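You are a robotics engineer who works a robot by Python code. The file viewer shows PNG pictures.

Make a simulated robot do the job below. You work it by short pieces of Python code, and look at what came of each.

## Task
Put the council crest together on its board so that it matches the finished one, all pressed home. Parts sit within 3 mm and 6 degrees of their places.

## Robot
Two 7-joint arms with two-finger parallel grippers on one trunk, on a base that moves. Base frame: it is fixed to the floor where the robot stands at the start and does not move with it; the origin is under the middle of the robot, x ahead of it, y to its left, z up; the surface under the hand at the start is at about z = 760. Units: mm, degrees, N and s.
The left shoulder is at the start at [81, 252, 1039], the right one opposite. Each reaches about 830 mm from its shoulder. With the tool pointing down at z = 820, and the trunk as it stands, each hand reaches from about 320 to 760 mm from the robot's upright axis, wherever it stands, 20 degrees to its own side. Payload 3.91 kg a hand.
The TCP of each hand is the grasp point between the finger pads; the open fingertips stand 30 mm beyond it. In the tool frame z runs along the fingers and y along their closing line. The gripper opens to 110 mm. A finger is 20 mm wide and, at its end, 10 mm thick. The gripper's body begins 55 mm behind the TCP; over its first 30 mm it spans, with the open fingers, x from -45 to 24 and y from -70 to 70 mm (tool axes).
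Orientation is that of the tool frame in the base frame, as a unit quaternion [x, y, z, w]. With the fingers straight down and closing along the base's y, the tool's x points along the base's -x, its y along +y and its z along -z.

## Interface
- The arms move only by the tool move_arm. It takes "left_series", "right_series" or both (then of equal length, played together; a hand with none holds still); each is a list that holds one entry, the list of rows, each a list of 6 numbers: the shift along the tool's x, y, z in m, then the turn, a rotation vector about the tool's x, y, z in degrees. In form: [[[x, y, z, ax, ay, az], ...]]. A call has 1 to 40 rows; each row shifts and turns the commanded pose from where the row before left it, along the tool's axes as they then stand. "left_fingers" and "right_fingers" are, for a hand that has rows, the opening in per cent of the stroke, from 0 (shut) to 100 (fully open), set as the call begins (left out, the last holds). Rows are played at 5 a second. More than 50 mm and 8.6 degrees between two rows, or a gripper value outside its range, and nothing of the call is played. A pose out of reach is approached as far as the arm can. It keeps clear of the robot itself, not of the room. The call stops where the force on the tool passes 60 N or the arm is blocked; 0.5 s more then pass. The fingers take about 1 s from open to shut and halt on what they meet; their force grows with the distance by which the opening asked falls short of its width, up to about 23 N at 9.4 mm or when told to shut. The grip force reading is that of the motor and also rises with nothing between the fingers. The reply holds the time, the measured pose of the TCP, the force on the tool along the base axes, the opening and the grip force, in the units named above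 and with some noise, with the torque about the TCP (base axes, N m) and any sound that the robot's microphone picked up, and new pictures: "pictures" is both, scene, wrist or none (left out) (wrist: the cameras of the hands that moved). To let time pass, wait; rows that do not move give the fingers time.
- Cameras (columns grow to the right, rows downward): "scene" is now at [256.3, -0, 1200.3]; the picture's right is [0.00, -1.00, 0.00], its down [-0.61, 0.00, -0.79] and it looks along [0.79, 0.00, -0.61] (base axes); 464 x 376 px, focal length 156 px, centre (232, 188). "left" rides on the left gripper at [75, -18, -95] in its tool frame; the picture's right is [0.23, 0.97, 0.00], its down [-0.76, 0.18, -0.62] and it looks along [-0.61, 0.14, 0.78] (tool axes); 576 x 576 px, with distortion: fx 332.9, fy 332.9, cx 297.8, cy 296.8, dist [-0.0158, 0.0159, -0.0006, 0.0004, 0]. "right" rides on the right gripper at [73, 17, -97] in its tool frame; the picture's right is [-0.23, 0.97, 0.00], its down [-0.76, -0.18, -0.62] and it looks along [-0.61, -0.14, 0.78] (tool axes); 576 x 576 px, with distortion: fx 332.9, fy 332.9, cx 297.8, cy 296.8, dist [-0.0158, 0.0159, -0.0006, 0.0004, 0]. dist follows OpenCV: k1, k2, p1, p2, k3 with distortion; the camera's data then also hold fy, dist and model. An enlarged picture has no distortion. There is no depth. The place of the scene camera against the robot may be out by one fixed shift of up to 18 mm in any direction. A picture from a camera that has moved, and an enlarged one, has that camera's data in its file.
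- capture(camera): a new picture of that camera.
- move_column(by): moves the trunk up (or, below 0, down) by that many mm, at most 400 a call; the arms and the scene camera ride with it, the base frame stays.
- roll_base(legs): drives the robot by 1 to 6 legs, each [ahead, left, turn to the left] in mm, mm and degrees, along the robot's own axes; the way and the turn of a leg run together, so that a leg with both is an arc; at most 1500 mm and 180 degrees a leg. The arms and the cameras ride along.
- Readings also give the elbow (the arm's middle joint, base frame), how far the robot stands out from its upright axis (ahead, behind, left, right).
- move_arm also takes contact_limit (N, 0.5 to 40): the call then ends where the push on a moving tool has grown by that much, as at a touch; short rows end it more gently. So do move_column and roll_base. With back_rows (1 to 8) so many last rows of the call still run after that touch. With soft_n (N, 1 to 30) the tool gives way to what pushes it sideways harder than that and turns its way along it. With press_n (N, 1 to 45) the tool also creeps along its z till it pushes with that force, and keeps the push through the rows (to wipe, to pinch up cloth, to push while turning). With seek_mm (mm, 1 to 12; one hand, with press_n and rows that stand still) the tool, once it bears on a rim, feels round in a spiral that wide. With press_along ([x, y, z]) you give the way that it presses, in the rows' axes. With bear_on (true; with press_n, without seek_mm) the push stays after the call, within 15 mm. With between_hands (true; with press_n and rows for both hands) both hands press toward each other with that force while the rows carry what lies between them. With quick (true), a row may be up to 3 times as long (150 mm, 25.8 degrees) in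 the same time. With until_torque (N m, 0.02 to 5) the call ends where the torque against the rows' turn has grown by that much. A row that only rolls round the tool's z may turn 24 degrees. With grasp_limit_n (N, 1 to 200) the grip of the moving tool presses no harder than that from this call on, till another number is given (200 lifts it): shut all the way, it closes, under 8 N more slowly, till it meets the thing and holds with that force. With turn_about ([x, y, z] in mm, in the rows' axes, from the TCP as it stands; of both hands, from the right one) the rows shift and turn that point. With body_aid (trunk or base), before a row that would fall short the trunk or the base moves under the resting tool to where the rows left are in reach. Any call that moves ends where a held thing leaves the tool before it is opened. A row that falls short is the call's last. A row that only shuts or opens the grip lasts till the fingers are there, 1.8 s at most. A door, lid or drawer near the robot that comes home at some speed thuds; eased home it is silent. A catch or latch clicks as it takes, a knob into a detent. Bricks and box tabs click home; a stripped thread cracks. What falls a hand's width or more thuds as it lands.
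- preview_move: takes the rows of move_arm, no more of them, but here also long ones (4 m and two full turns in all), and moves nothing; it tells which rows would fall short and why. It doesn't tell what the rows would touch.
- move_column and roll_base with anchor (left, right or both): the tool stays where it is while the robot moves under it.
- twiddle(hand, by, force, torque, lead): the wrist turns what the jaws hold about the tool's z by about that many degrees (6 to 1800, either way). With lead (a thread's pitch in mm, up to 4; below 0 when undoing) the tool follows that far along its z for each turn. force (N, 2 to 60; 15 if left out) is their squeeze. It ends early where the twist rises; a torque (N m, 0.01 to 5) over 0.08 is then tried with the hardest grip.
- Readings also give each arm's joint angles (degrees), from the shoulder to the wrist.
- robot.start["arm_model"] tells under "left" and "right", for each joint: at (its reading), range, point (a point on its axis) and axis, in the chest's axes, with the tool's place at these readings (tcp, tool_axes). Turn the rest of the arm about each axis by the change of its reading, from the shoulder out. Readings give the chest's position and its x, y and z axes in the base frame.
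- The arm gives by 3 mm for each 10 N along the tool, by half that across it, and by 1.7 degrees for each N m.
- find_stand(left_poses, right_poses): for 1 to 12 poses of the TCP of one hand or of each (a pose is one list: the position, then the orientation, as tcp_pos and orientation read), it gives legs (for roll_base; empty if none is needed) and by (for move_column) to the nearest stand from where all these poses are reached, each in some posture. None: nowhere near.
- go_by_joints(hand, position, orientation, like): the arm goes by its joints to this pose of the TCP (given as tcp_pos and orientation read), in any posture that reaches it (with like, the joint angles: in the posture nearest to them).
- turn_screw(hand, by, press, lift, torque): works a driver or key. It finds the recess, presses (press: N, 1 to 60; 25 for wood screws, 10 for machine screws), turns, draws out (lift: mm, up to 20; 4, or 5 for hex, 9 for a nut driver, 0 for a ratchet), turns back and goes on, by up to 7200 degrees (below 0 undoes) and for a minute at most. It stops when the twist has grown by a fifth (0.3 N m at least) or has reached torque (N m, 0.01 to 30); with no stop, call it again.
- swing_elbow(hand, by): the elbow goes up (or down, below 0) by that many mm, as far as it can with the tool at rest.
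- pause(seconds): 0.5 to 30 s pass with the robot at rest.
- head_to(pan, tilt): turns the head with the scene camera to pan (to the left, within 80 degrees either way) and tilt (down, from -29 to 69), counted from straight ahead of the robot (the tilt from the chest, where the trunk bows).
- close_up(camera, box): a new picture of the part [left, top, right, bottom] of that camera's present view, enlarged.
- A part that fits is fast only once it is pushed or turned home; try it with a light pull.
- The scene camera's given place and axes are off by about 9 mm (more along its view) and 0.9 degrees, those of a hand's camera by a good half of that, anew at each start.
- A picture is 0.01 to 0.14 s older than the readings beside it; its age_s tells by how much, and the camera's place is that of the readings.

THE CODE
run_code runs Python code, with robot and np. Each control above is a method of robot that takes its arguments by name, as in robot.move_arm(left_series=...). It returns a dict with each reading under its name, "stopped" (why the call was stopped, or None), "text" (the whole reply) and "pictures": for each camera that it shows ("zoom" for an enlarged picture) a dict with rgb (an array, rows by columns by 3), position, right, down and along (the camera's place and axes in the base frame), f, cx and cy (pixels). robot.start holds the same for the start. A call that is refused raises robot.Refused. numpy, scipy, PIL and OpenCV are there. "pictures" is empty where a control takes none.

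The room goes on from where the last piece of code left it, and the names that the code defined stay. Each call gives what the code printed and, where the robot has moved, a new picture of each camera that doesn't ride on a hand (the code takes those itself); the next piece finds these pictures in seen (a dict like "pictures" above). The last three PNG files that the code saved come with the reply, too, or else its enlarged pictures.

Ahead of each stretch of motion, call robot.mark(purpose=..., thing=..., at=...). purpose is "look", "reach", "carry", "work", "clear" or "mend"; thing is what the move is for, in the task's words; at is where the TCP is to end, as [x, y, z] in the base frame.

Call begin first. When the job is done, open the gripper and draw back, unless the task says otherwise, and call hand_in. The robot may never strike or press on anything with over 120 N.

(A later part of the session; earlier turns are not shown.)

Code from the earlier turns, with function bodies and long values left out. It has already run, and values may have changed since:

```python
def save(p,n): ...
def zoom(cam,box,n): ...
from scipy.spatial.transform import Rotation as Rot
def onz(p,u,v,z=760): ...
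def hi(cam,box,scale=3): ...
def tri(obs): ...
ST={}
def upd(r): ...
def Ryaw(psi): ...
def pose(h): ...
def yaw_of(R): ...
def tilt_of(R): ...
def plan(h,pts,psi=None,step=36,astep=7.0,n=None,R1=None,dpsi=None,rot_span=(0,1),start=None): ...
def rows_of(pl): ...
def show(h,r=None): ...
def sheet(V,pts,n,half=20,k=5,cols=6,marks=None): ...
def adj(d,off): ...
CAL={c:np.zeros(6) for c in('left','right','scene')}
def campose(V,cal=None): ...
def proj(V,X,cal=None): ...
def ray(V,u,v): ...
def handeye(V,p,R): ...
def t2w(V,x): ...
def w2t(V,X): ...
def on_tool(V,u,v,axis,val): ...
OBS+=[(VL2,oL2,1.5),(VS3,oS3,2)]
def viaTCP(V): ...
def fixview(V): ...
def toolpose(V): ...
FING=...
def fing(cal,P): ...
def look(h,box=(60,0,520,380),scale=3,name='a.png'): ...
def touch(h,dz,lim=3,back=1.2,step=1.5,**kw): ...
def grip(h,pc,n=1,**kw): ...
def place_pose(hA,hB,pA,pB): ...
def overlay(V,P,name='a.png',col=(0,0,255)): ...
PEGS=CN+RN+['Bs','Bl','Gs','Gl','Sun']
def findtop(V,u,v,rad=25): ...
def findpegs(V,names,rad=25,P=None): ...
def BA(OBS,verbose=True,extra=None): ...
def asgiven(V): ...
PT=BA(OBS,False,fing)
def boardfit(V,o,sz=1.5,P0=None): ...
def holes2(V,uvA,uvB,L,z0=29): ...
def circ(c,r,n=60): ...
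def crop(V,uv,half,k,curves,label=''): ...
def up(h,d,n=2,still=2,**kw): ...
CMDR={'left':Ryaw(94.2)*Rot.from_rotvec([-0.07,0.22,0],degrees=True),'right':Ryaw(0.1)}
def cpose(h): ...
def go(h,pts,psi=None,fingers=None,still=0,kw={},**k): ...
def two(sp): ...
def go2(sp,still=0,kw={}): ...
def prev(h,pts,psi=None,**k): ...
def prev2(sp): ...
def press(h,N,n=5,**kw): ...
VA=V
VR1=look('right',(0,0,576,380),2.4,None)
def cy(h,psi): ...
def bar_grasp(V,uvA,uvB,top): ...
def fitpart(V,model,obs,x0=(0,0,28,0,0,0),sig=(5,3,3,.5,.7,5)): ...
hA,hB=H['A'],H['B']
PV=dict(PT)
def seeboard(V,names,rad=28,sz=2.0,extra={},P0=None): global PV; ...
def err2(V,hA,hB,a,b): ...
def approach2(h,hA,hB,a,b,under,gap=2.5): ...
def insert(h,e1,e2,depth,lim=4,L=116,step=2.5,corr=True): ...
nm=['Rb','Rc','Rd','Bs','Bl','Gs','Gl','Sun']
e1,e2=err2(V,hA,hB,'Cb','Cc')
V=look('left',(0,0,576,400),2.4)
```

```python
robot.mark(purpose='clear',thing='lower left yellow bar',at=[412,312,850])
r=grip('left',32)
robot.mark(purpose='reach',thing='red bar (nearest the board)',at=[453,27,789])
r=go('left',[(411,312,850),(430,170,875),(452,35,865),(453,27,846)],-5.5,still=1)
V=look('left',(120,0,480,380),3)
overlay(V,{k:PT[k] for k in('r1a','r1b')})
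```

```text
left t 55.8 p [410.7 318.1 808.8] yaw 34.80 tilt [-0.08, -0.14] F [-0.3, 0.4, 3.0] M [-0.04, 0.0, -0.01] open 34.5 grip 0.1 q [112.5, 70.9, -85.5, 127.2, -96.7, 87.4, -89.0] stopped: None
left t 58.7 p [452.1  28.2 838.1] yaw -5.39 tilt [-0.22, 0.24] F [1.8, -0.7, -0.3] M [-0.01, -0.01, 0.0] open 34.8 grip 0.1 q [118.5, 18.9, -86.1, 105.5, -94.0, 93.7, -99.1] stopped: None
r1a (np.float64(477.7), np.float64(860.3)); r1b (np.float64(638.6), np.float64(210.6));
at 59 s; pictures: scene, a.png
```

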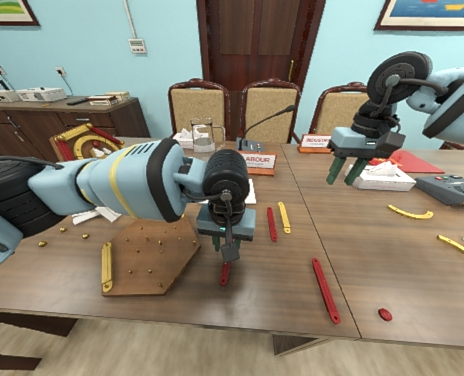

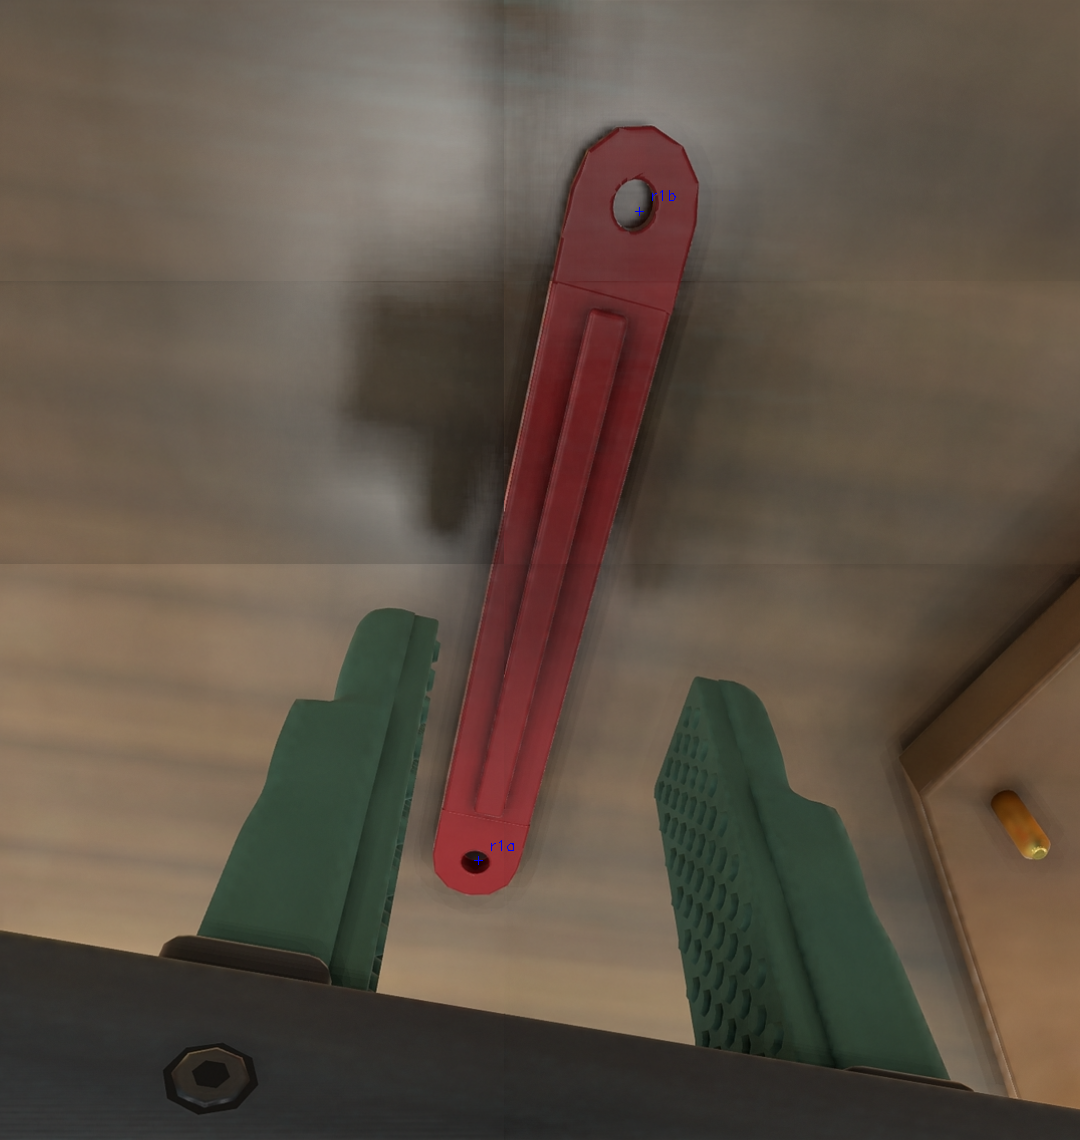

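```python
hA0,hB0=holes2(V,(634,204),(476,862),116,70); c0=(hA0+hB0)/2; a0=np.degrees(np.arctan2(*(hA0-hB0)[[1,0]]))
RB={'A':(58,0,0),'B':(-58,0,0)}
for k,uv in dict(nm=(553,281),np=(668,314),fp=(528,825),fm=(442,809)).items(): RB[k]=Rot.from_euler('z',-a0,degrees=True).apply(on_tool(V,*uv,2,c0[2])-c0)
print(RB)
g,psi=bar_grasp(V,(634,204),(476,862),23.3)
g[:2]+=2.5*np.array([np.cos(np.radians(psi)),np.sin(np.radians(psi))])
r=go('left',[g],cy('left',psi),step=25)
r=grip('left',0)
V=look('left',(160,0,440,380),3)
```

```text
{'A': (58, 0, 0), 'B': (-58, 0, 0), 'nm': array([46.7, -8.7,  0. ]), 'np': array([46.4,  8.6,  0. ]), 'fp': array([-46.4,   8.5,   0. ]), 'fm': array([-46.5,  -9.1,   0. ])}
holes [394.   31.7 768.9] [509.6  21.1 768.5] yaw -5.24
left t 59.9 p [455.1  26.4 791.5] yaw -5.39 tilt [-0.22, 0.24] F [0.0, 0.1, 0.7] M [0.01, -0.03, -0.04] open 34.8 grip 0.1 q [114.4, 18.5, -89.3, 104.0, -98.9, 90.2, -99.9] stopped: None
left t 60.7 p [455.   26.4 791.5] yaw -5.39 tilt [-0.22, 0.24] F [0.4, -0.1, -0.3] M [0.0, -0.01, -0.02] open 17.1 grip 24.1 q [114.4, 18.5, -89.3, 104.0, -98.9, 90.2, -99.9] stopped: None
at 61 s; pictures: scene, a.png
```

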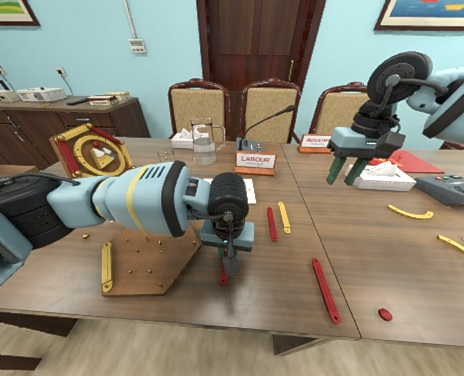

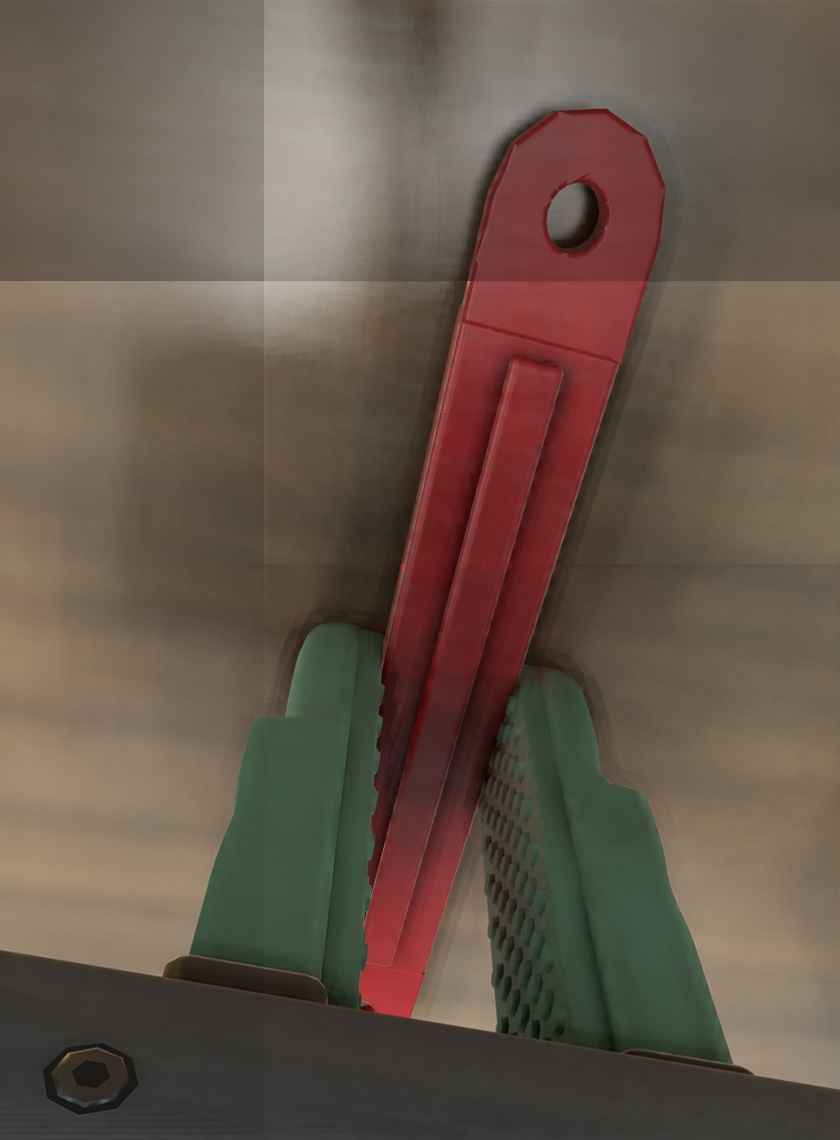

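```python
H=fitpart(V,RB,dict(A=(577,217),nm=(464,321),np=(618,363),fp=(424,973)),x0=(2,0,23,0,0,0))
hA,hB=H['A'],H['B']; print(hA,hB)
PT.update({k:PT[k]+np.array([0.8,0.5,0.3]) for k in PEGS})
xy,psi=place_pose(hA,hB,PT['Cc'],PT['Cd']); print(xy,psi)
robot.mark(purpose='carry',thing='red bar to the upper left side',at=[xy[0],xy[1],808])
r=go('left',[(456,34,838),(480,170,872),(xy[0]-2,xy[1]-10,856),(xy[0],xy[1],836)],psi,still=1)
V=look('left',(0,0,576,400),2.4)
nm=['Rc','Rd','Re','Bl','Gs','Gl','Sun','Rb']
seeboard(V,nm,P0=PT); err2(V,hA,hB,'Cc','Cd')
overlay(V,{**PV,'hA':t2w(V,hA),'hB':t2w(V,hB)})
```

```text
part [2.45, 0.33, 23.61, 0.03, 0.04, -0.31] res [[-0.2, -0.1], [0.2, -0.4], [0.0, 0.5], [0.1, 0.0]]
[60.4  0.  23.6] [-55.6   0.6  23.7]
[511.1 324.9] -25.353376677901906
left t 63.7 p [511.  323.4 835. ] yaw -25.54 tilt [-0.08, -0.34] F [0.5, -0.3, -0.1] M [-0.01, 0.01, 0.02] open 17.1 grip 22.5 q [115.6, 59.3, -82.5, 105.5, -93.9, 91.6, -159.5] stopped: None
board shift [1.86, -1.92, -0.92, -0.01, -0.01, -0.6] res {'Rc': [0.4, 0.5], 'Rd': [0.2, -0.4], 'Re': [-0.2, 0.4], 'Gs': [-0.5, 0.2], 'Gl': [-0.3, -0.4], 'Sun': [0.6, -0.5]}
peg minus hole (tool): [-2.7  0.9 20.5] [-2.8  0.  21.1]
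Cc (np.float64(828.0), np.float64(183.7)); Cd (np.float64(674.3), np.float64(754.7)); Ce (np.float64(256.8), np.float64(848.9)); Rc (np.float64(593.0), np.float64(364.9)); Rd (np.float64(564.5), np.float64(583.9)); Re (np.float64(179.2), np.float64(689.8)); Bl (np.float64(84.6), np.float64(463.3)); Gs (np.float64(258.0), np.float64(242.6)); Gl (np.float64(283.2), np.float64(473.9)); Sun (np.float64(241.8), np.float64(612.7)); hA (np.float64(845.3), np.float64(173.4)); hB (np.float64(672.2), np.float64(810.4));
at 64 s; pictures: scene, a.png
```

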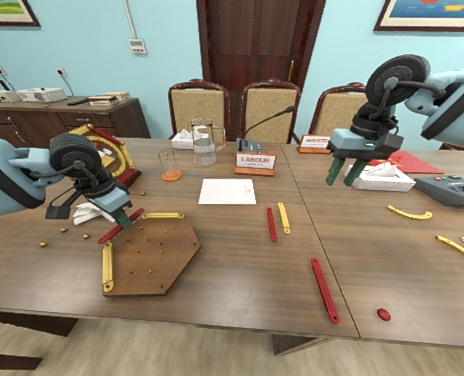

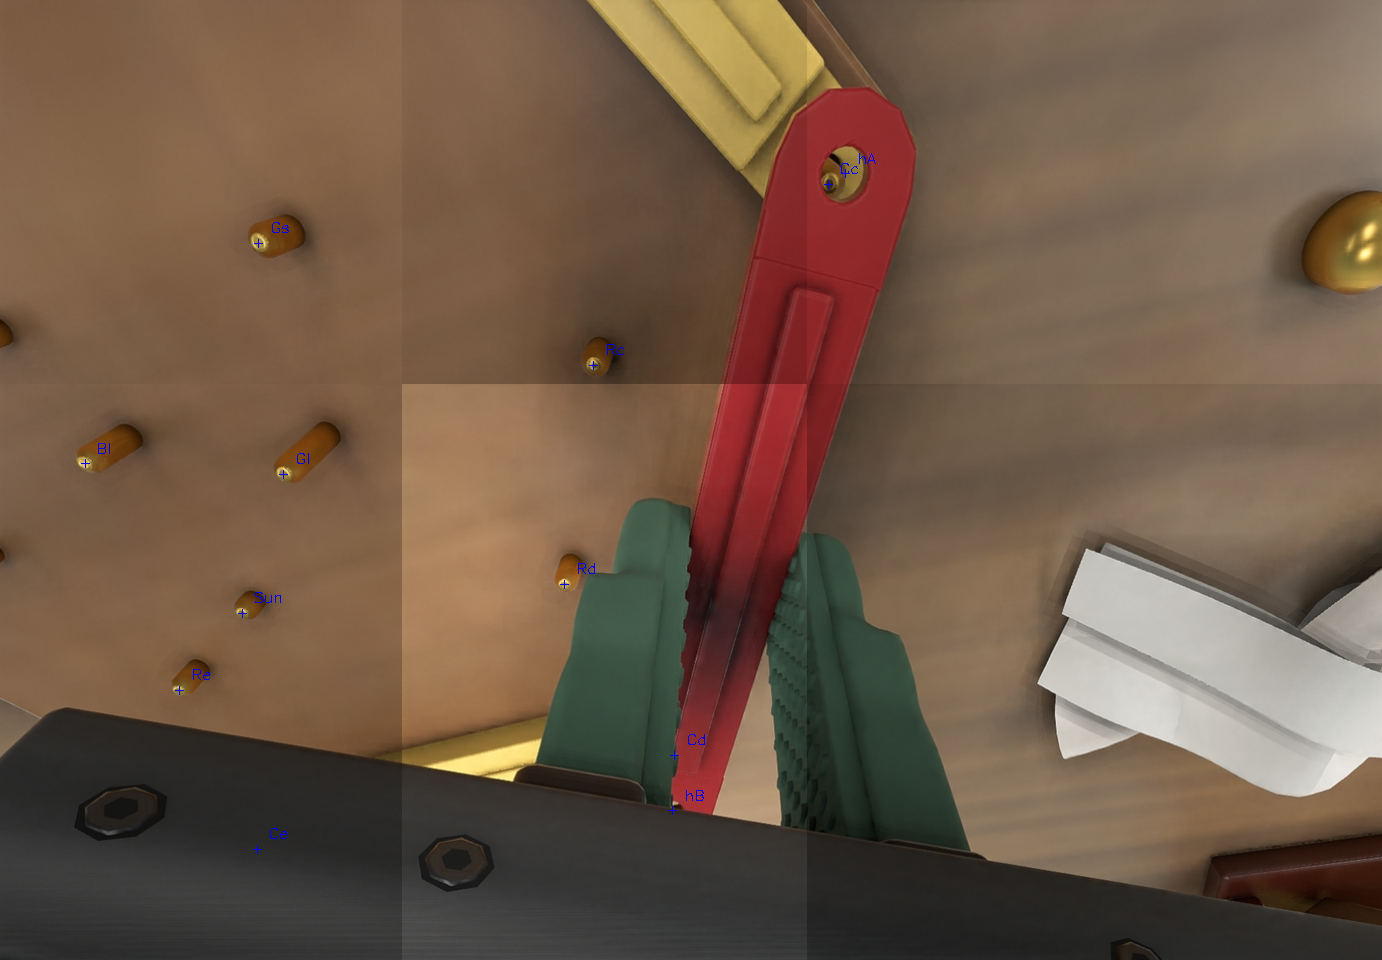

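```python
approach2('left',hA,hB,'Cc','Cd',4.7)
V=look('left',(0,0,576,400),2.4); seeboard(V,nm); e1,e2=err2(V,hA,hB,'Cc','Cd')
if max(np.hypot(*e1[:2]),np.hypot(*e2[:2]))<1.8:
    r=insert('left',e1,e2,e1[2]+6.5+5,lim=8)
    V=look('left',(0,0,576,400),2.4); seeboard(V,nm,sz=4); e1,e2=err2(V,hA,hB,'Cc','Cd')
```

```text
left t 64.9 p [513.  323.5 822.9] yaw -25.88 tilt [-0.05, -0.22] F [-1.0, -0.2, -0.4] M [-0.01, -0.01, 0.03] open 17.1 grip 23.1 q [114.2, 58.9, -83.0, 104.7, -95.0, 90.2, -160.3] stopped: None
board shift [-0.07, 0.34, 1.07, 0.11, 0.03, 0.19] res {'Rc': [-0.7, 0.4], 'Rd': [1.1, -1.3], 'Re': [-1.9, 3.3], 'Gs': [0.3, 0.4], 'Gl': [0.1, -0.4], 'Sun': [0.4, -1.0]}
peg minus hole (tool): [-0.5 -0.3  7.2] [-0.7 -0.1  7.7]
left t 67.4 p [514.5 323.6 808.6] yaw -25.88 tilt [-0.03, -0.11] F [0.5, 0.0, 0.8] M [0.02, 0.08, -0.01] open 17.1 grip 23.3 q [112.8, 58.6, -83.3, 104.2, -96.1, 88.9, -160.5] stopped: stopped in row 9 (left hand): the force on the tool changed by as much as was asked; the commanded pose now lies on the row's line, as far along as the tool got
   sank 14.3
board shift [0.72, 0.32, -0.86, -0.0, -0.01, -0.07] res {'Rc': [-0.5, 0.7], 'Rd': [0.9, -0.8], 'Gs': [0.4, -0.4], 'Gl': [-0.7, 0.3], 'Sun': [0.1, 0.1]}
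peg minus hole (tool): [ 0.  -0.4 -6.1] [-0.1 -0.3 -5.9]
at 67 s; pictures: scene, a.png
```

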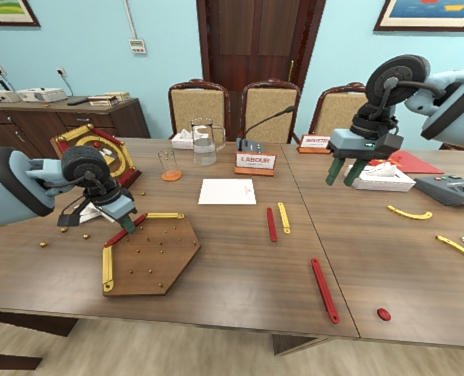

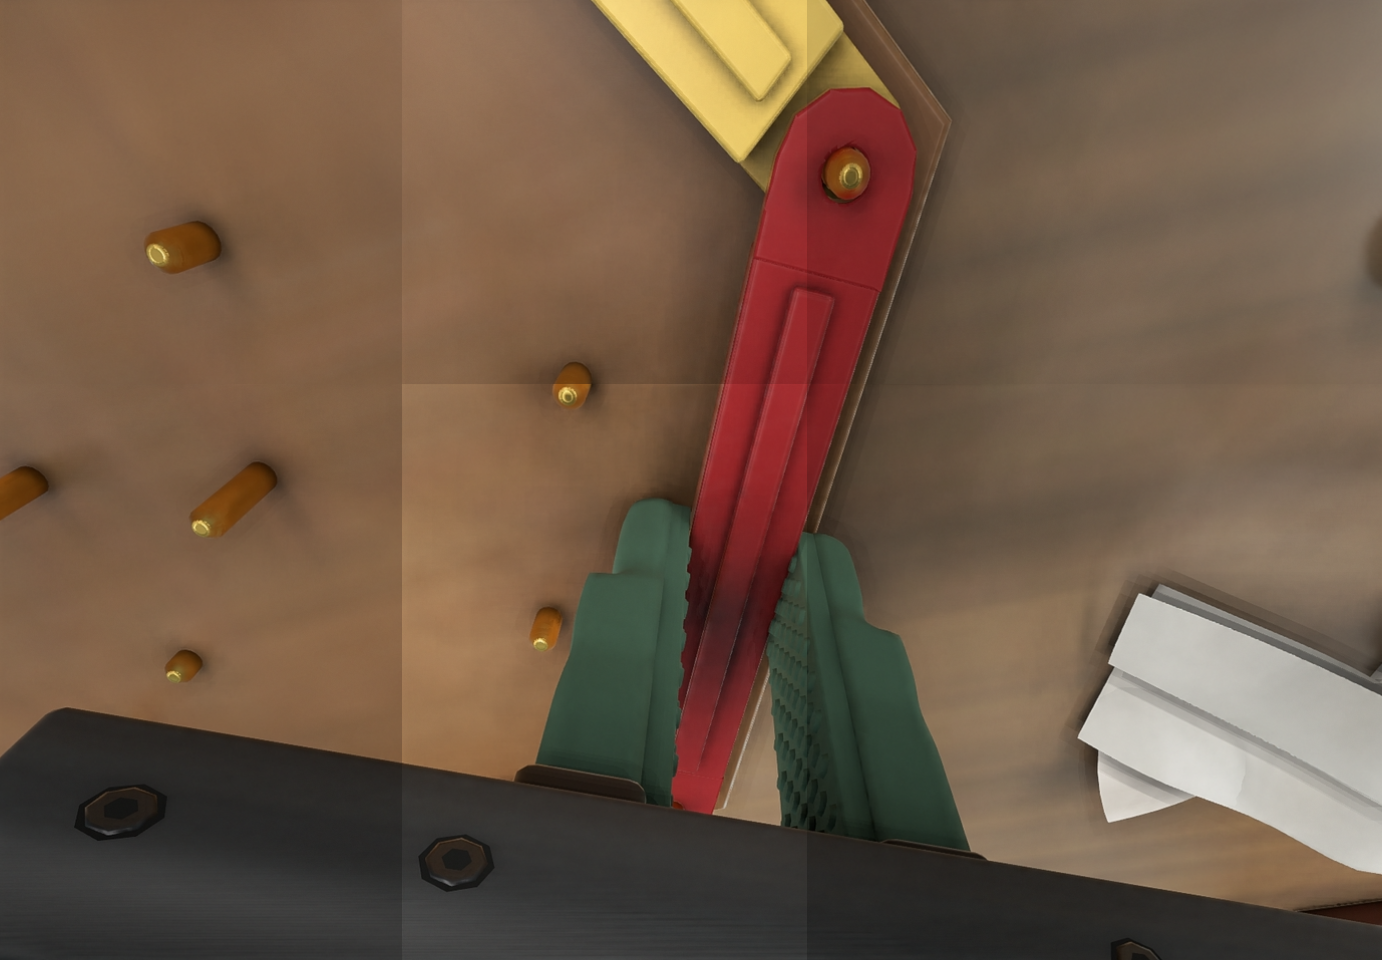

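```python
def pulltest(h,d=5,lim=4.5):
    r=press(h,2,6); z0=pose(h)[0][2]
    n=int(d/0.8); r=upd(robot.move_arm(**{h+'_series':[[[0,0,-d/n/1000,0,0,0]]*n+[[0.]*6]*2]},contact_limit=lim)); show(h,r)
    print('   pull: rose',round(pose(h)[0][2]-z0,1),'mean F',ST.get(h+'_mean force')); return r
robot.mark(purpose='work',thing='press the upper left red bar home and try it',at=[514,324,808])
r=press('left',28,6)
r=pulltest('left',4)
V=look('left',(0,0,576,400),2.4,None); seeboard(V,nm,sz=4); e1,e2=err2(V,hA,hB,'Cc','Cd')
```

```text
left t 68.8 p [514.1 323.2 807.6] yaw -25.77 tilt [-0.08, -0.34] F [-4.5, 3.4, 27.9] M [-0.08, 0.42, -0.05] open 17.1 grip 22.4 q [112.3, 58.5, -83.1, 103.8, -96.4, 88.6, -160.7] stopped: None
left t 70.2 p [514.1 323.2 807.7] yaw -25.77 tilt [-0.05, -0.22] F [-0.6, 0.2, 1.8] M [-0.02, 0.0, 0.0] open 17.1 grip 22.6 q [112.4, 58.6, -83.0, 104.2, -96.4, 88.8, -160.5] stopped: None
left t 71.8 p [514.8 322.9 811.1] yaw -25.77 tilt [-0.03, -0.11] F [-1.1, 1.0, -1.2] M [0.0, 0.05, -0.04] open 17.1 grip 23.1 q [112.6, 58.5, -82.8, 104.1, -96.1, 89.3, -160.6] stopped: None
   pull: rose 3.4 mean F [-1.28, 0.14, -0.4]
board shift [0.02, -0.81, 0.78, -0.01, -0.01, 0.05] res {'Rc': [-0.3, 0.6], 'Rd': [1.4, -0.7], 'Gs': [0.4, 0.1], 'Gl': [-1.6, -0.0], 'Sun': [0.1, -0.1]}
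peg minus hole (tool): [ 0.3 -0.5 -4.4] [ 0.2 -0.6 -4.2]
at 72 s; pictures: scene, 267_zoom.png, 268_zoom.png, 269_zoom.png
```

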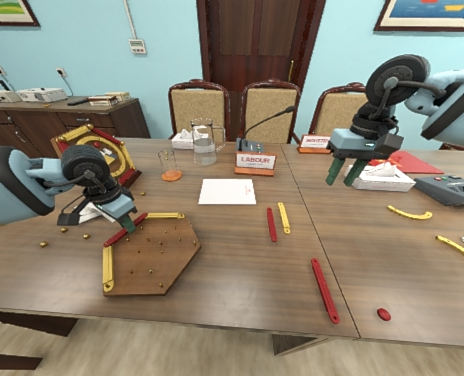

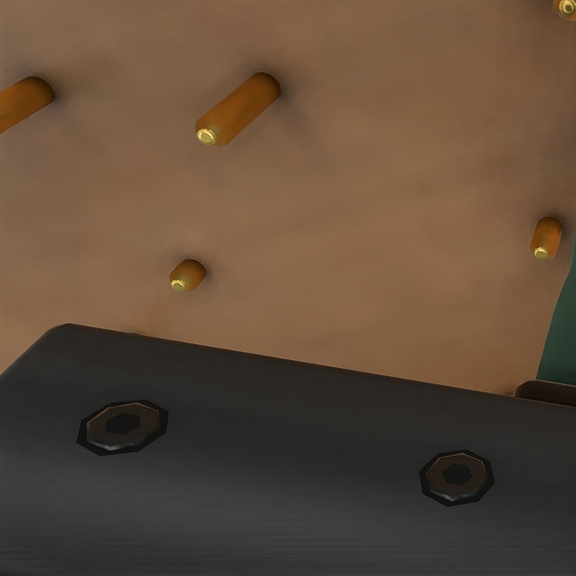

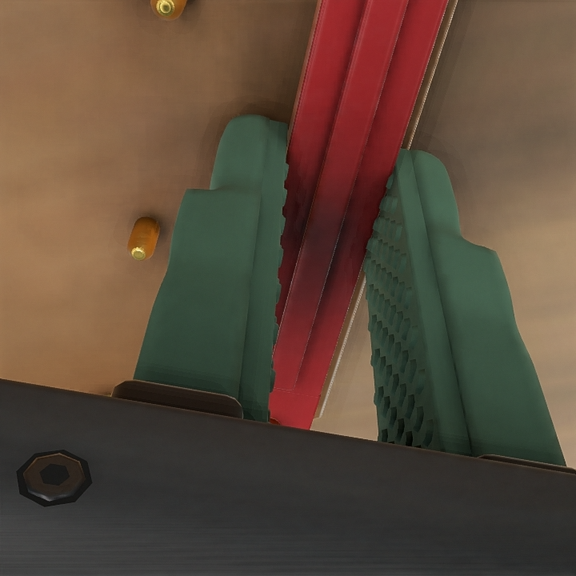

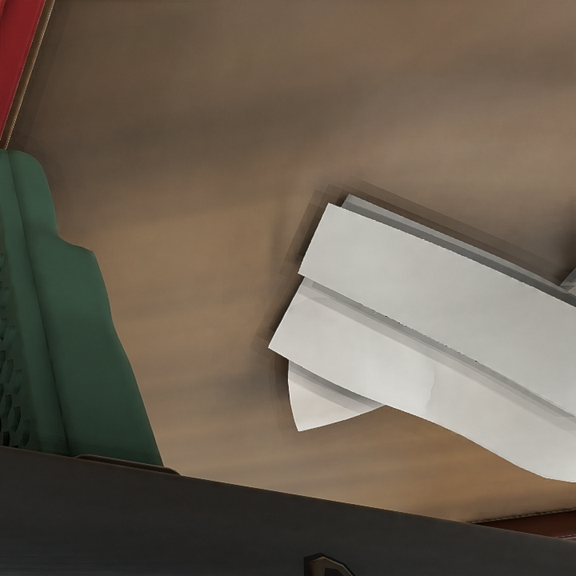

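```python
def release(h,pc,N=0):
    d=0.42*N; rows=[[0,0,-d/2000,0,0,0]]*2+[[0.]*6] if N else [[0.]*6]
    r=upd(robot.move_arm(**{h+'_series':[rows],h+'_fingers':float(pc)})); show(h,r); return r
robot.mark(purpose='work',thing='press the upper left red bar home',at=[514,323,808])
r=press('left',8,5)
robot.mark(purpose='clear',thing='upper left red bar',at=[513,328,850])
r=grip('left',30)
robot.mark(purpose='reach',thing='yellow bar (far), and a gold cap with the left hand',at=[607,-153,790])
r=go2({'left':dict(pts=[(513,328,852),(497,410,872),(492,448,853)],psi=10),
       'right':dict(pts=[(602,-170,900),(607.5,-153,846)],psi=-0.6)},still=1)
VC=look('left',(60,0,576,380),2.7,'b.png')
VR2=look('right',(100,0,500,380),3)
overlay(VR2,{k:PT[k] for k in('y2a','y2b','r2a','r2b')})
```

```text
left t 73.0 p [514.3 323.1 807.4] yaw -25.77 tilt [-0.05, -0.22] F [-1.9, 2.1, 7.9] M [-0.05, 0.1, 0.02] open 17.1 grip 23.9 q [112.2, 58.5, -82.8, 103.9, -96.4, 88.9, -160.7] stopped: None
left t 74.0 p [515.6 323.6 808.3] yaw -25.77 tilt [-0.05, -0.22] F [0.1, 1.2, 2.3] M [-0.01, 0.0, -0.01] open 32.7 grip 0.1 q [112.2, 58.4, -82.8, 103.8, -96.4, 89.0, -160.8] stopped: None
left t 76.0 p [490.9 448.7 847.9] yaw 10.33 tilt [-0.23, -0.02] F [0.2, 0.0, -0.4] M [0.01, -0.03, 0.02] open 33.0 grip 0.1 q [112.7, 73.0, -77.6, 100.7, -92.8, 92.8, -142.5] stopped: None
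right t 76.0 p [ 606.4 -154.5  845.3] yaw -0.92 tilt [0.0, 0.11] F [0.1, 0.6, 0.6] M [0.02, 0.0, -0.02] open 34.9 grip 0.1 q [125.5, 26.7, -94.4, 78.0, -87.5, 87.0, -127.8] stopped: None
y2a (np.float64(681.9), np.float64(845.7)); y2b (np.float64(543.5), np.float64(251.3)); r2a (np.float64(885.3), np.float64(683.3));
at 76 s; pictures: scene, b.png, a.png
```

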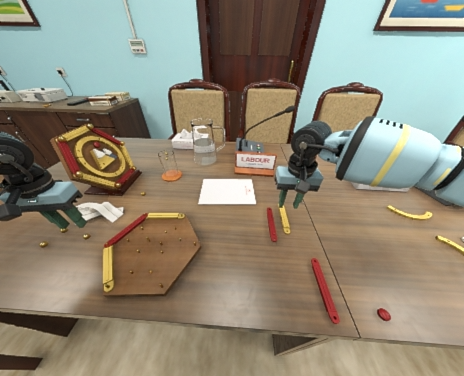

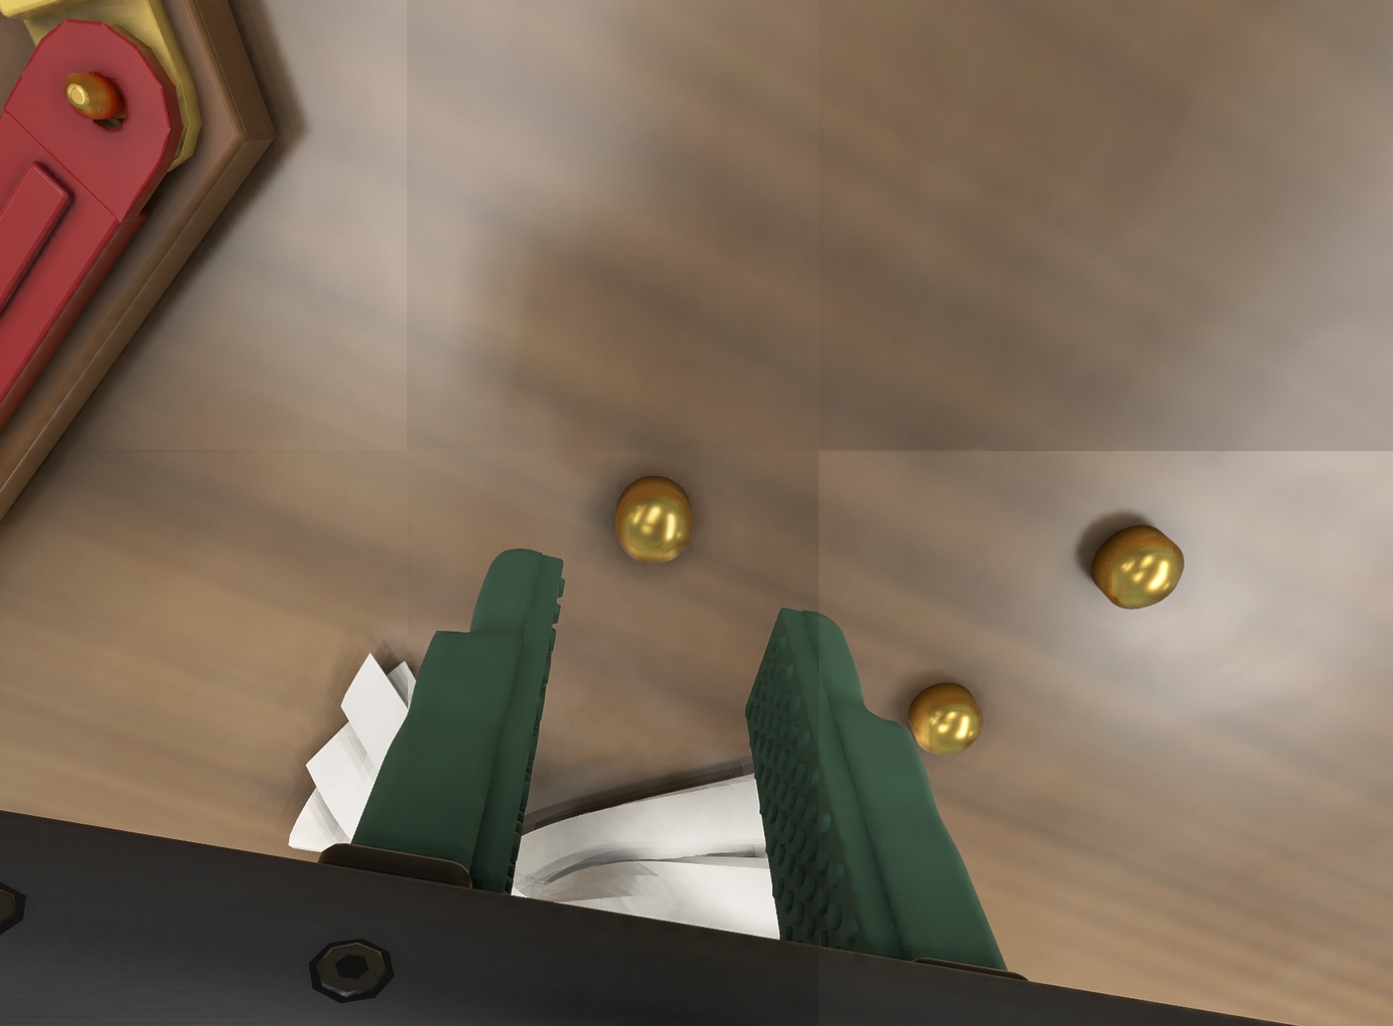

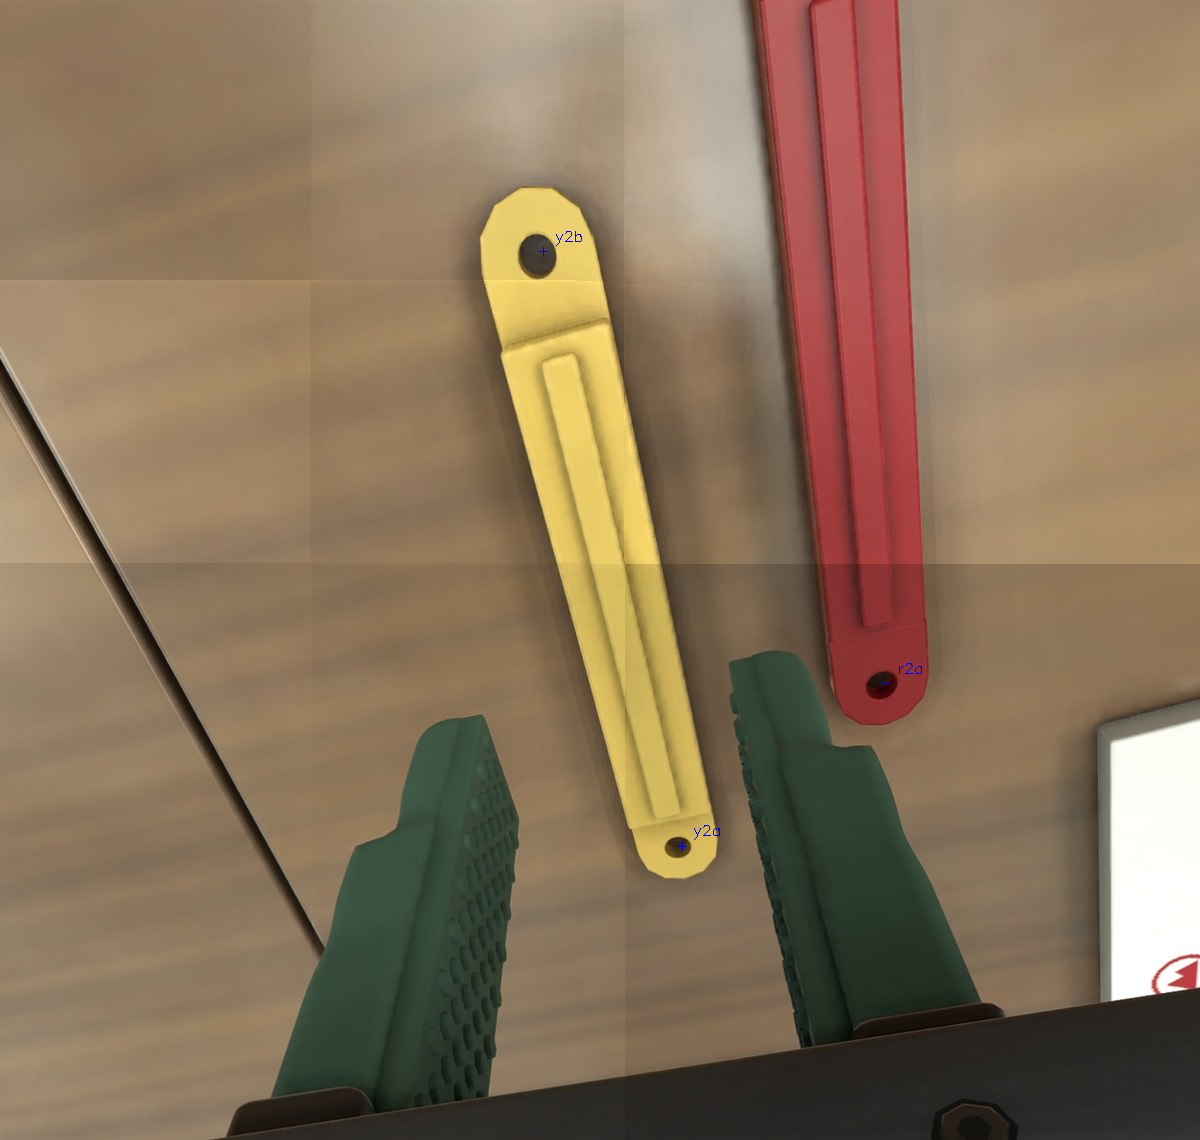

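```python
PTb={k:PT[k].copy() for k in PEGS}; PVk=dict(PV)
OBS+=[(VR1,dict(y2b=(1009,154),y2a=(1014,504.5),r2a=(1151,397)),1.2),(VR2,dict(y2b=(537.5,256),y2a=(677.5,847),r2a=(881.5,684.5)),1.2),
      (VA,dict(y1b=(641,207),y1a=(488,827.5),r1b=(911,776),r2b=(73,894)),1.2)]
FING.append((VR2,34.9,[(1,-1,(483,715)),(-1,-1,(519,822)),(1,1,(729,661))]))
calL=CAL['left'].copy()
PT=BA(OBS,False,fing); print(fing(CAL,PT)*4)
PT.update({k:PVk[k] for k in PEGS})
g,psi=bar_grasp(VR2,(537.5,256),(677.5,847),27.5)
r=go('right',[g],cy('right',psi),step=25)
r=grip('right',0)
V=look('right',(160,0,440,380),3)
```

```text
left [-1.68, 9.59, 6.41, 0.17, -0.25, -0.0] sd [0.37, 0.38, 0.59, 0.12, 0.12, 0.1]
right [-2.7, 1.77, -0.64, 0.54, -0.2, 0.01] sd [0.56, 0.61, 0.65, 0.21, 0.18, 0.13]
scene [-5.18, 12.98, 15.42, 0.59, 0.31, -0.98] sd [3.17, 3.35, 3.12, 0.22, 0.21, 0.19]
cost 38.6 rms px [0.24, 0.26, 0.32, 0.56, 0.27, 0.64, 0.11, 0.59, 0.33, 0.09, 0.08, 0.08]
  jit world left [-0.73, -0.15, 0.33] [-0.02, 0.05, 0.01]  given-tcp [0.7, 0.0, 0.2]
  jit world left [-0.6, -0.51, -0.11] [-0.09, -0.03, -0.01]  given-tcp [-0.4, -0.6, -0.2]
  jit world right [0.31, -0.0, -0.26] [0.02, 0.02, -0.04]  given-tcp [0.2, -0.1, 0.1]
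  jit world left [-0.23, 0.13, 0.32] [0.02, 0.01, 0.01]  given-tcp [-2.5, 0.5, -1.0]
  jit world left [1.96, 0.06, 0.51] [0.05, 0.02, 0.02]  given-tcp [-0.4, 2.3, -0.2]
  jit world right [-0.32, 0.07, -0.4] [-0.01, 0.03, 0.02]  given-tcp [-1.5, 0.1, -1.5]
  jit world right [0.19, 0.54, 0.31] [0.02, -0.01, -0.01]  given-tcp [-1.0, 0.2, -0.8]
  jit world left [-0.1, -0.14, -0.44] [0.01, 0.02, -0.03]  given-tcp [1.5, 0.9, -1.1]
[ 1.5  0.4  0.8 -0.9 -0.7 -0.2 -1.   2.1  4.5  1.6 -0.7 -1.  -3.2  0.6 -1.9  0.9 -0.4  2.9  0.4 -1.   0.4 -3.   1.9 -0.6  2.4 -0.3 -4.2  1.9]
holes [ 548.9 -152.7  761.9] [ 664.9 -153.8  761.6] yaw -0.57
right t 77.4 p [ 606.3 -151.4  790.3] yaw -0.34 tilt [0.0, 0.0] F [-0.3, -0.3, -0.7] M [0.0, -0.01, -0.03] open 34.9 grip 0.2 q [120.8, 25.6, -97.2, 76.6, -90.3, 81.4, -128.5] stopped: None
right t 78.2 p [ 606.3 -151.4  790.2] yaw -0.34 tilt [0.0, 0.0] F [0.9, -0.4, 0.0] M [0.02, -0.04, 0.0] open 17.0 grip 23.4 q [120.8, 25.6, -97.2, 76.6, -90.3, 81.4, -128.5] stopped: None
at 78 s; pictures: scene, a.png
```

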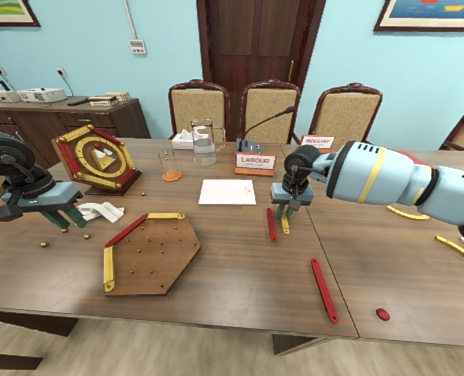

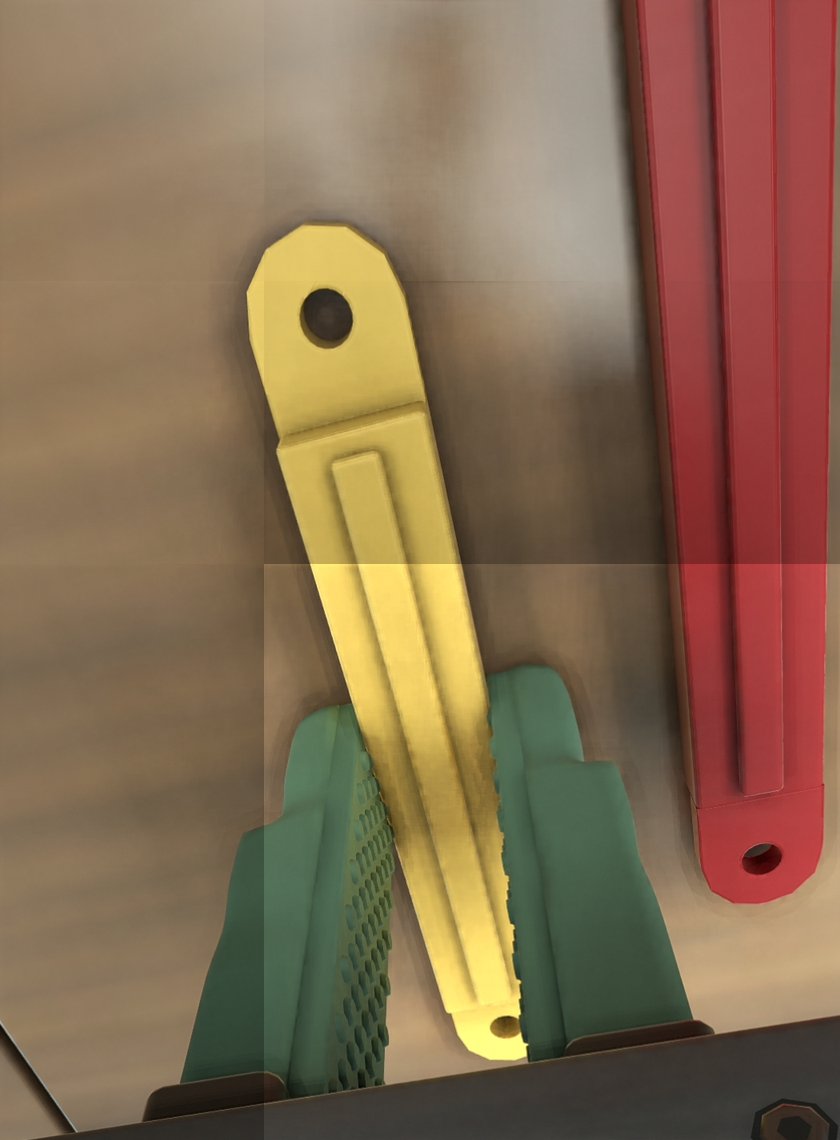

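```python
hA,hB=holes2(V,(326.5,318.5),(505,1027),116); print(hA,hB)
xy,psi=place_pose(hA,hB,PT['Ca'],PT['Cf']); print(xy,psi)
robot.mark(purpose='carry',thing='yellow bar to the lower right side',at=[xy[0],xy[1],808])
pts=[(602,-145,836),(510,0,872),(xy[0]+6,xy[1]-9,858),(xy[0],xy[1],839)]
prev('right',pts,psi)
r=go('right',pts,psi,still=1)
V=look('right',(0,0,576,400),2.4)
nm=['Ra','Rf','Re','Bs','Bl','Gs','Gl','Sun','Rb']
seeboard(V,nm,P0=PT); err2(V,hA,hB,'Ca','Cf')
overlay(V,{**PV,'hA':t2w(V,hA),'hB':t2w(V,hB)})
```

```text
[57.2  0.  28.5] [-58.8  -0.5  28.5]
[425.2 142.9] -25.213011388319757
every row is in reach
right t 81.4 p [428.6 146.1 837.9] yaw -25.65 tilt [-0.11, 0.03] F [0.7, 0.0, 0.4] M [0.02, -0.03, 0.01] open 17.0 grip 23.1 q [126.4, -10.4, -95.2, 80.6, -86.3, 84.7, -63.7] stopped: None
board shift [0.57, 0.98, -0.36, -0.04, -0.03, -0.55] res {'Ra': [-0.2, 1.1], 'Rf': [-1.7, -1.0], 'Re': [0.2, 0.8], 'Bl': [0.7, -0.3], 'Gs': [0.6, 0.0], 'Gl': [0.2, -0.3], 'Sun': [-0.5, -0.6]}
peg minus hole (tool): [ 2.6 -3.2 18.3] [ 2.5 -3.4 18.2]
Ca (np.float64(629.2), np.float64(222.1)); Ce (np.float64(1173.9), np.float64(857.4)); Cf (np.float64(767.1), np.float64(762.5)); Ra (np.float64(922.1), np.float64(205.9)); Re (np.float64(1116.9), np.float64(724.4)); Rf (np.float64(950.7), np.float64(680.5)); Bs (np.float64(1018.4), np.float64(463.5)); Bl (np.float64(1127.5), np.float64(527.4)); Gs (np.float64(1367.8), np.float64(229.5)); Gl (np.float64(1370.3), np.float64(449.7)); Sun (np.float64(1189.3), np.float64(627.2)); hA (np.float64(645.1), np.float64(254.7)); hB (np.float64(787.9), np.float64(821.5));
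at 81 s; pictures: scene, a.png
```

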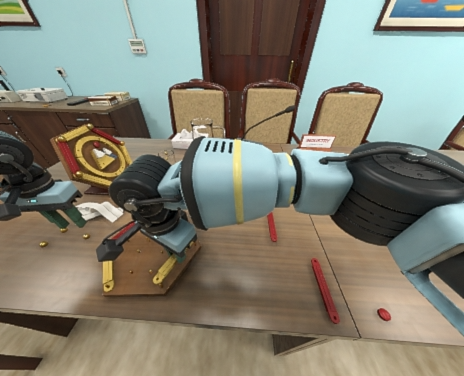

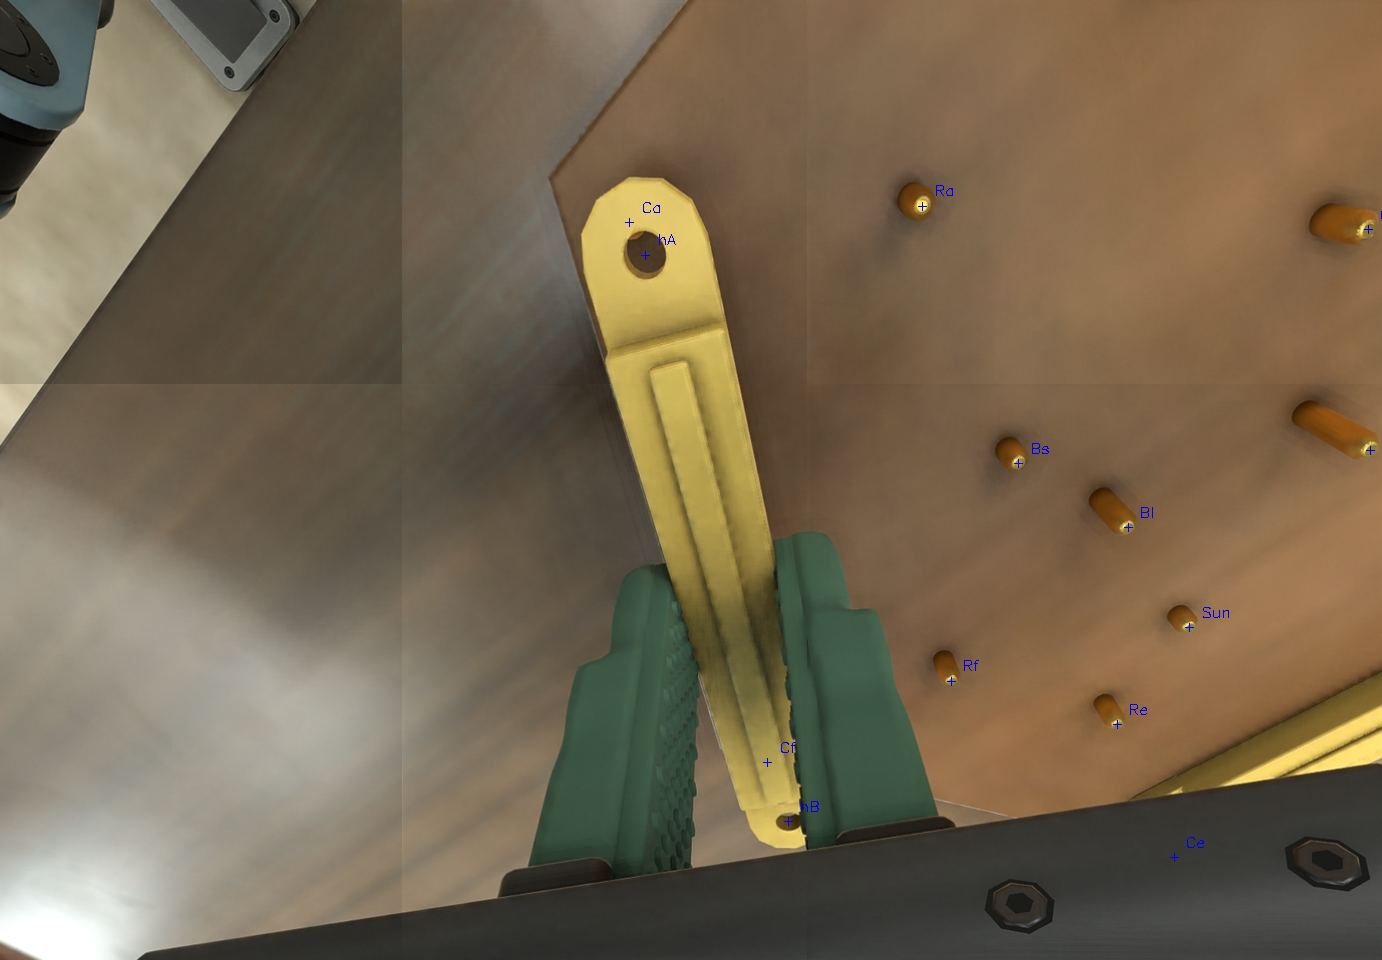

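```python
CMDR['right']=Rot.from_euler('z',-0.4,degrees=True)*CMDR['right']
def seat2(h,hA,hB,a,b,under,proud,nm,what,N=15,L=116,gap=2.5):
    global V
    approach2(h,hA,hB,a,b,under,gap)
    V=look(h,(0,0,576,400),2.4); seeboard(V,nm); e1,e2=err2(V,hA,hB,a,b)
    if max(np.hypot(*e1[:2]),np.hypot(*e2[:2]))>2.0: print('NOT ALIGNED'); return False
    insert(h,e1,e2,e1[2]+proud+5,lim=8,L=L)
    V=look(h,(0,0,576,400),2.4); seeboard(V,nm,sz=4); e1,e2=err2(V,hA,hB,a,b)
    if max(e1[2],e2[2])>under-3.5: print('NOT ENGAGED'); return False
    robot.mark(purpose='work',thing='press the '+what+' home',at=pose(h)[0].tolist())
    press(h,N,5)
    V=look(h,(0,0,576,400),2.4); seeboard(V,nm,sz=4); e1,e2=err2(V,hA,hB,a,b)
    return True
ok=seat2('right',hA,hB,'Ca','Cf',4.8,11,nm,'lower right yellow bar')
```

```text
right t 82.2 p [424.4 141.7 827.5] yaw -25.65 tilt [-0.11, 0.03] F [0.8, -0.1, -0.4] M [0.02, 0.04, 0.02] open 17.0 grip 23.0 q [125.4, -10.0, -96.1, 81.7, -87.1, 83.8, -63.0] stopped: None
board shift [-1.06, -1.73, 0.75, -0.02, 0.01, -0.03] res {'Ra': [-0.1, 0.3], 'Rf': [-0.4, -0.9], 'Re': [-0.0, 0.7], 'Bl': [0.2, -0.1], 'Sun': [0.2, -0.1]}
peg minus hole (tool): [1.  0.6 7.1] [0.9 0.3 7.1]
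right t 85.2 p [424.5 142.9 808. ] yaw -26.01 tilt [-0.11, 0.03] F [-0.2, 0.2, 0.3] M [-0.01, -0.06, 0.03] open 17.0 grip 23.1 q [123.7, -10.4, -97.6, 81.4, -88.7, 82.4, -62.4] stopped: stopped in row 11 (right hand): the force on the tool changed by as much as was asked; the commanded pose now lies on the row's line, as far along as the tool got
   sank 19.5
board shift [0.83, 0.5, -0.7, -0.04, 0.01, -0.01] res {'Ra': [-0.1, 0.1], 'Rf': [-0.6, -1.0], 'Bl': [0.2, 0.3], 'Sun': [0.5, 0.3]}
peg minus hole (tool): [  0.   -0.  -11.7] [ -0.1   0.4 -11.8]
right t 86.3 p [424.5 142.9 808. ] yaw -26.01 tilt [-0.11, 0.03] F [-0.2, -1.2, 12.8] M [-0.07, 0.0, 0.05] open 17.0 grip 23.5 q [123.6, -10.4, -97.6, 81.2, -88.7, 82.4, -62.5] stopped: None
board shift [-0.06, -0.04, -0.02, -0.03, 0.0, 0.05] res {'Ra': [-0.3, 0.1], 'Rf': [-0.4, -0.8], 'Bl': [0.9, 0.1], 'Sun': [-0.1, 0.4]}
peg minus hole (tool): [ -0.   -0.1 -11.8] [ -0.1   0.4 -11.9]
at 86 s; pictures: scene, a.png
```

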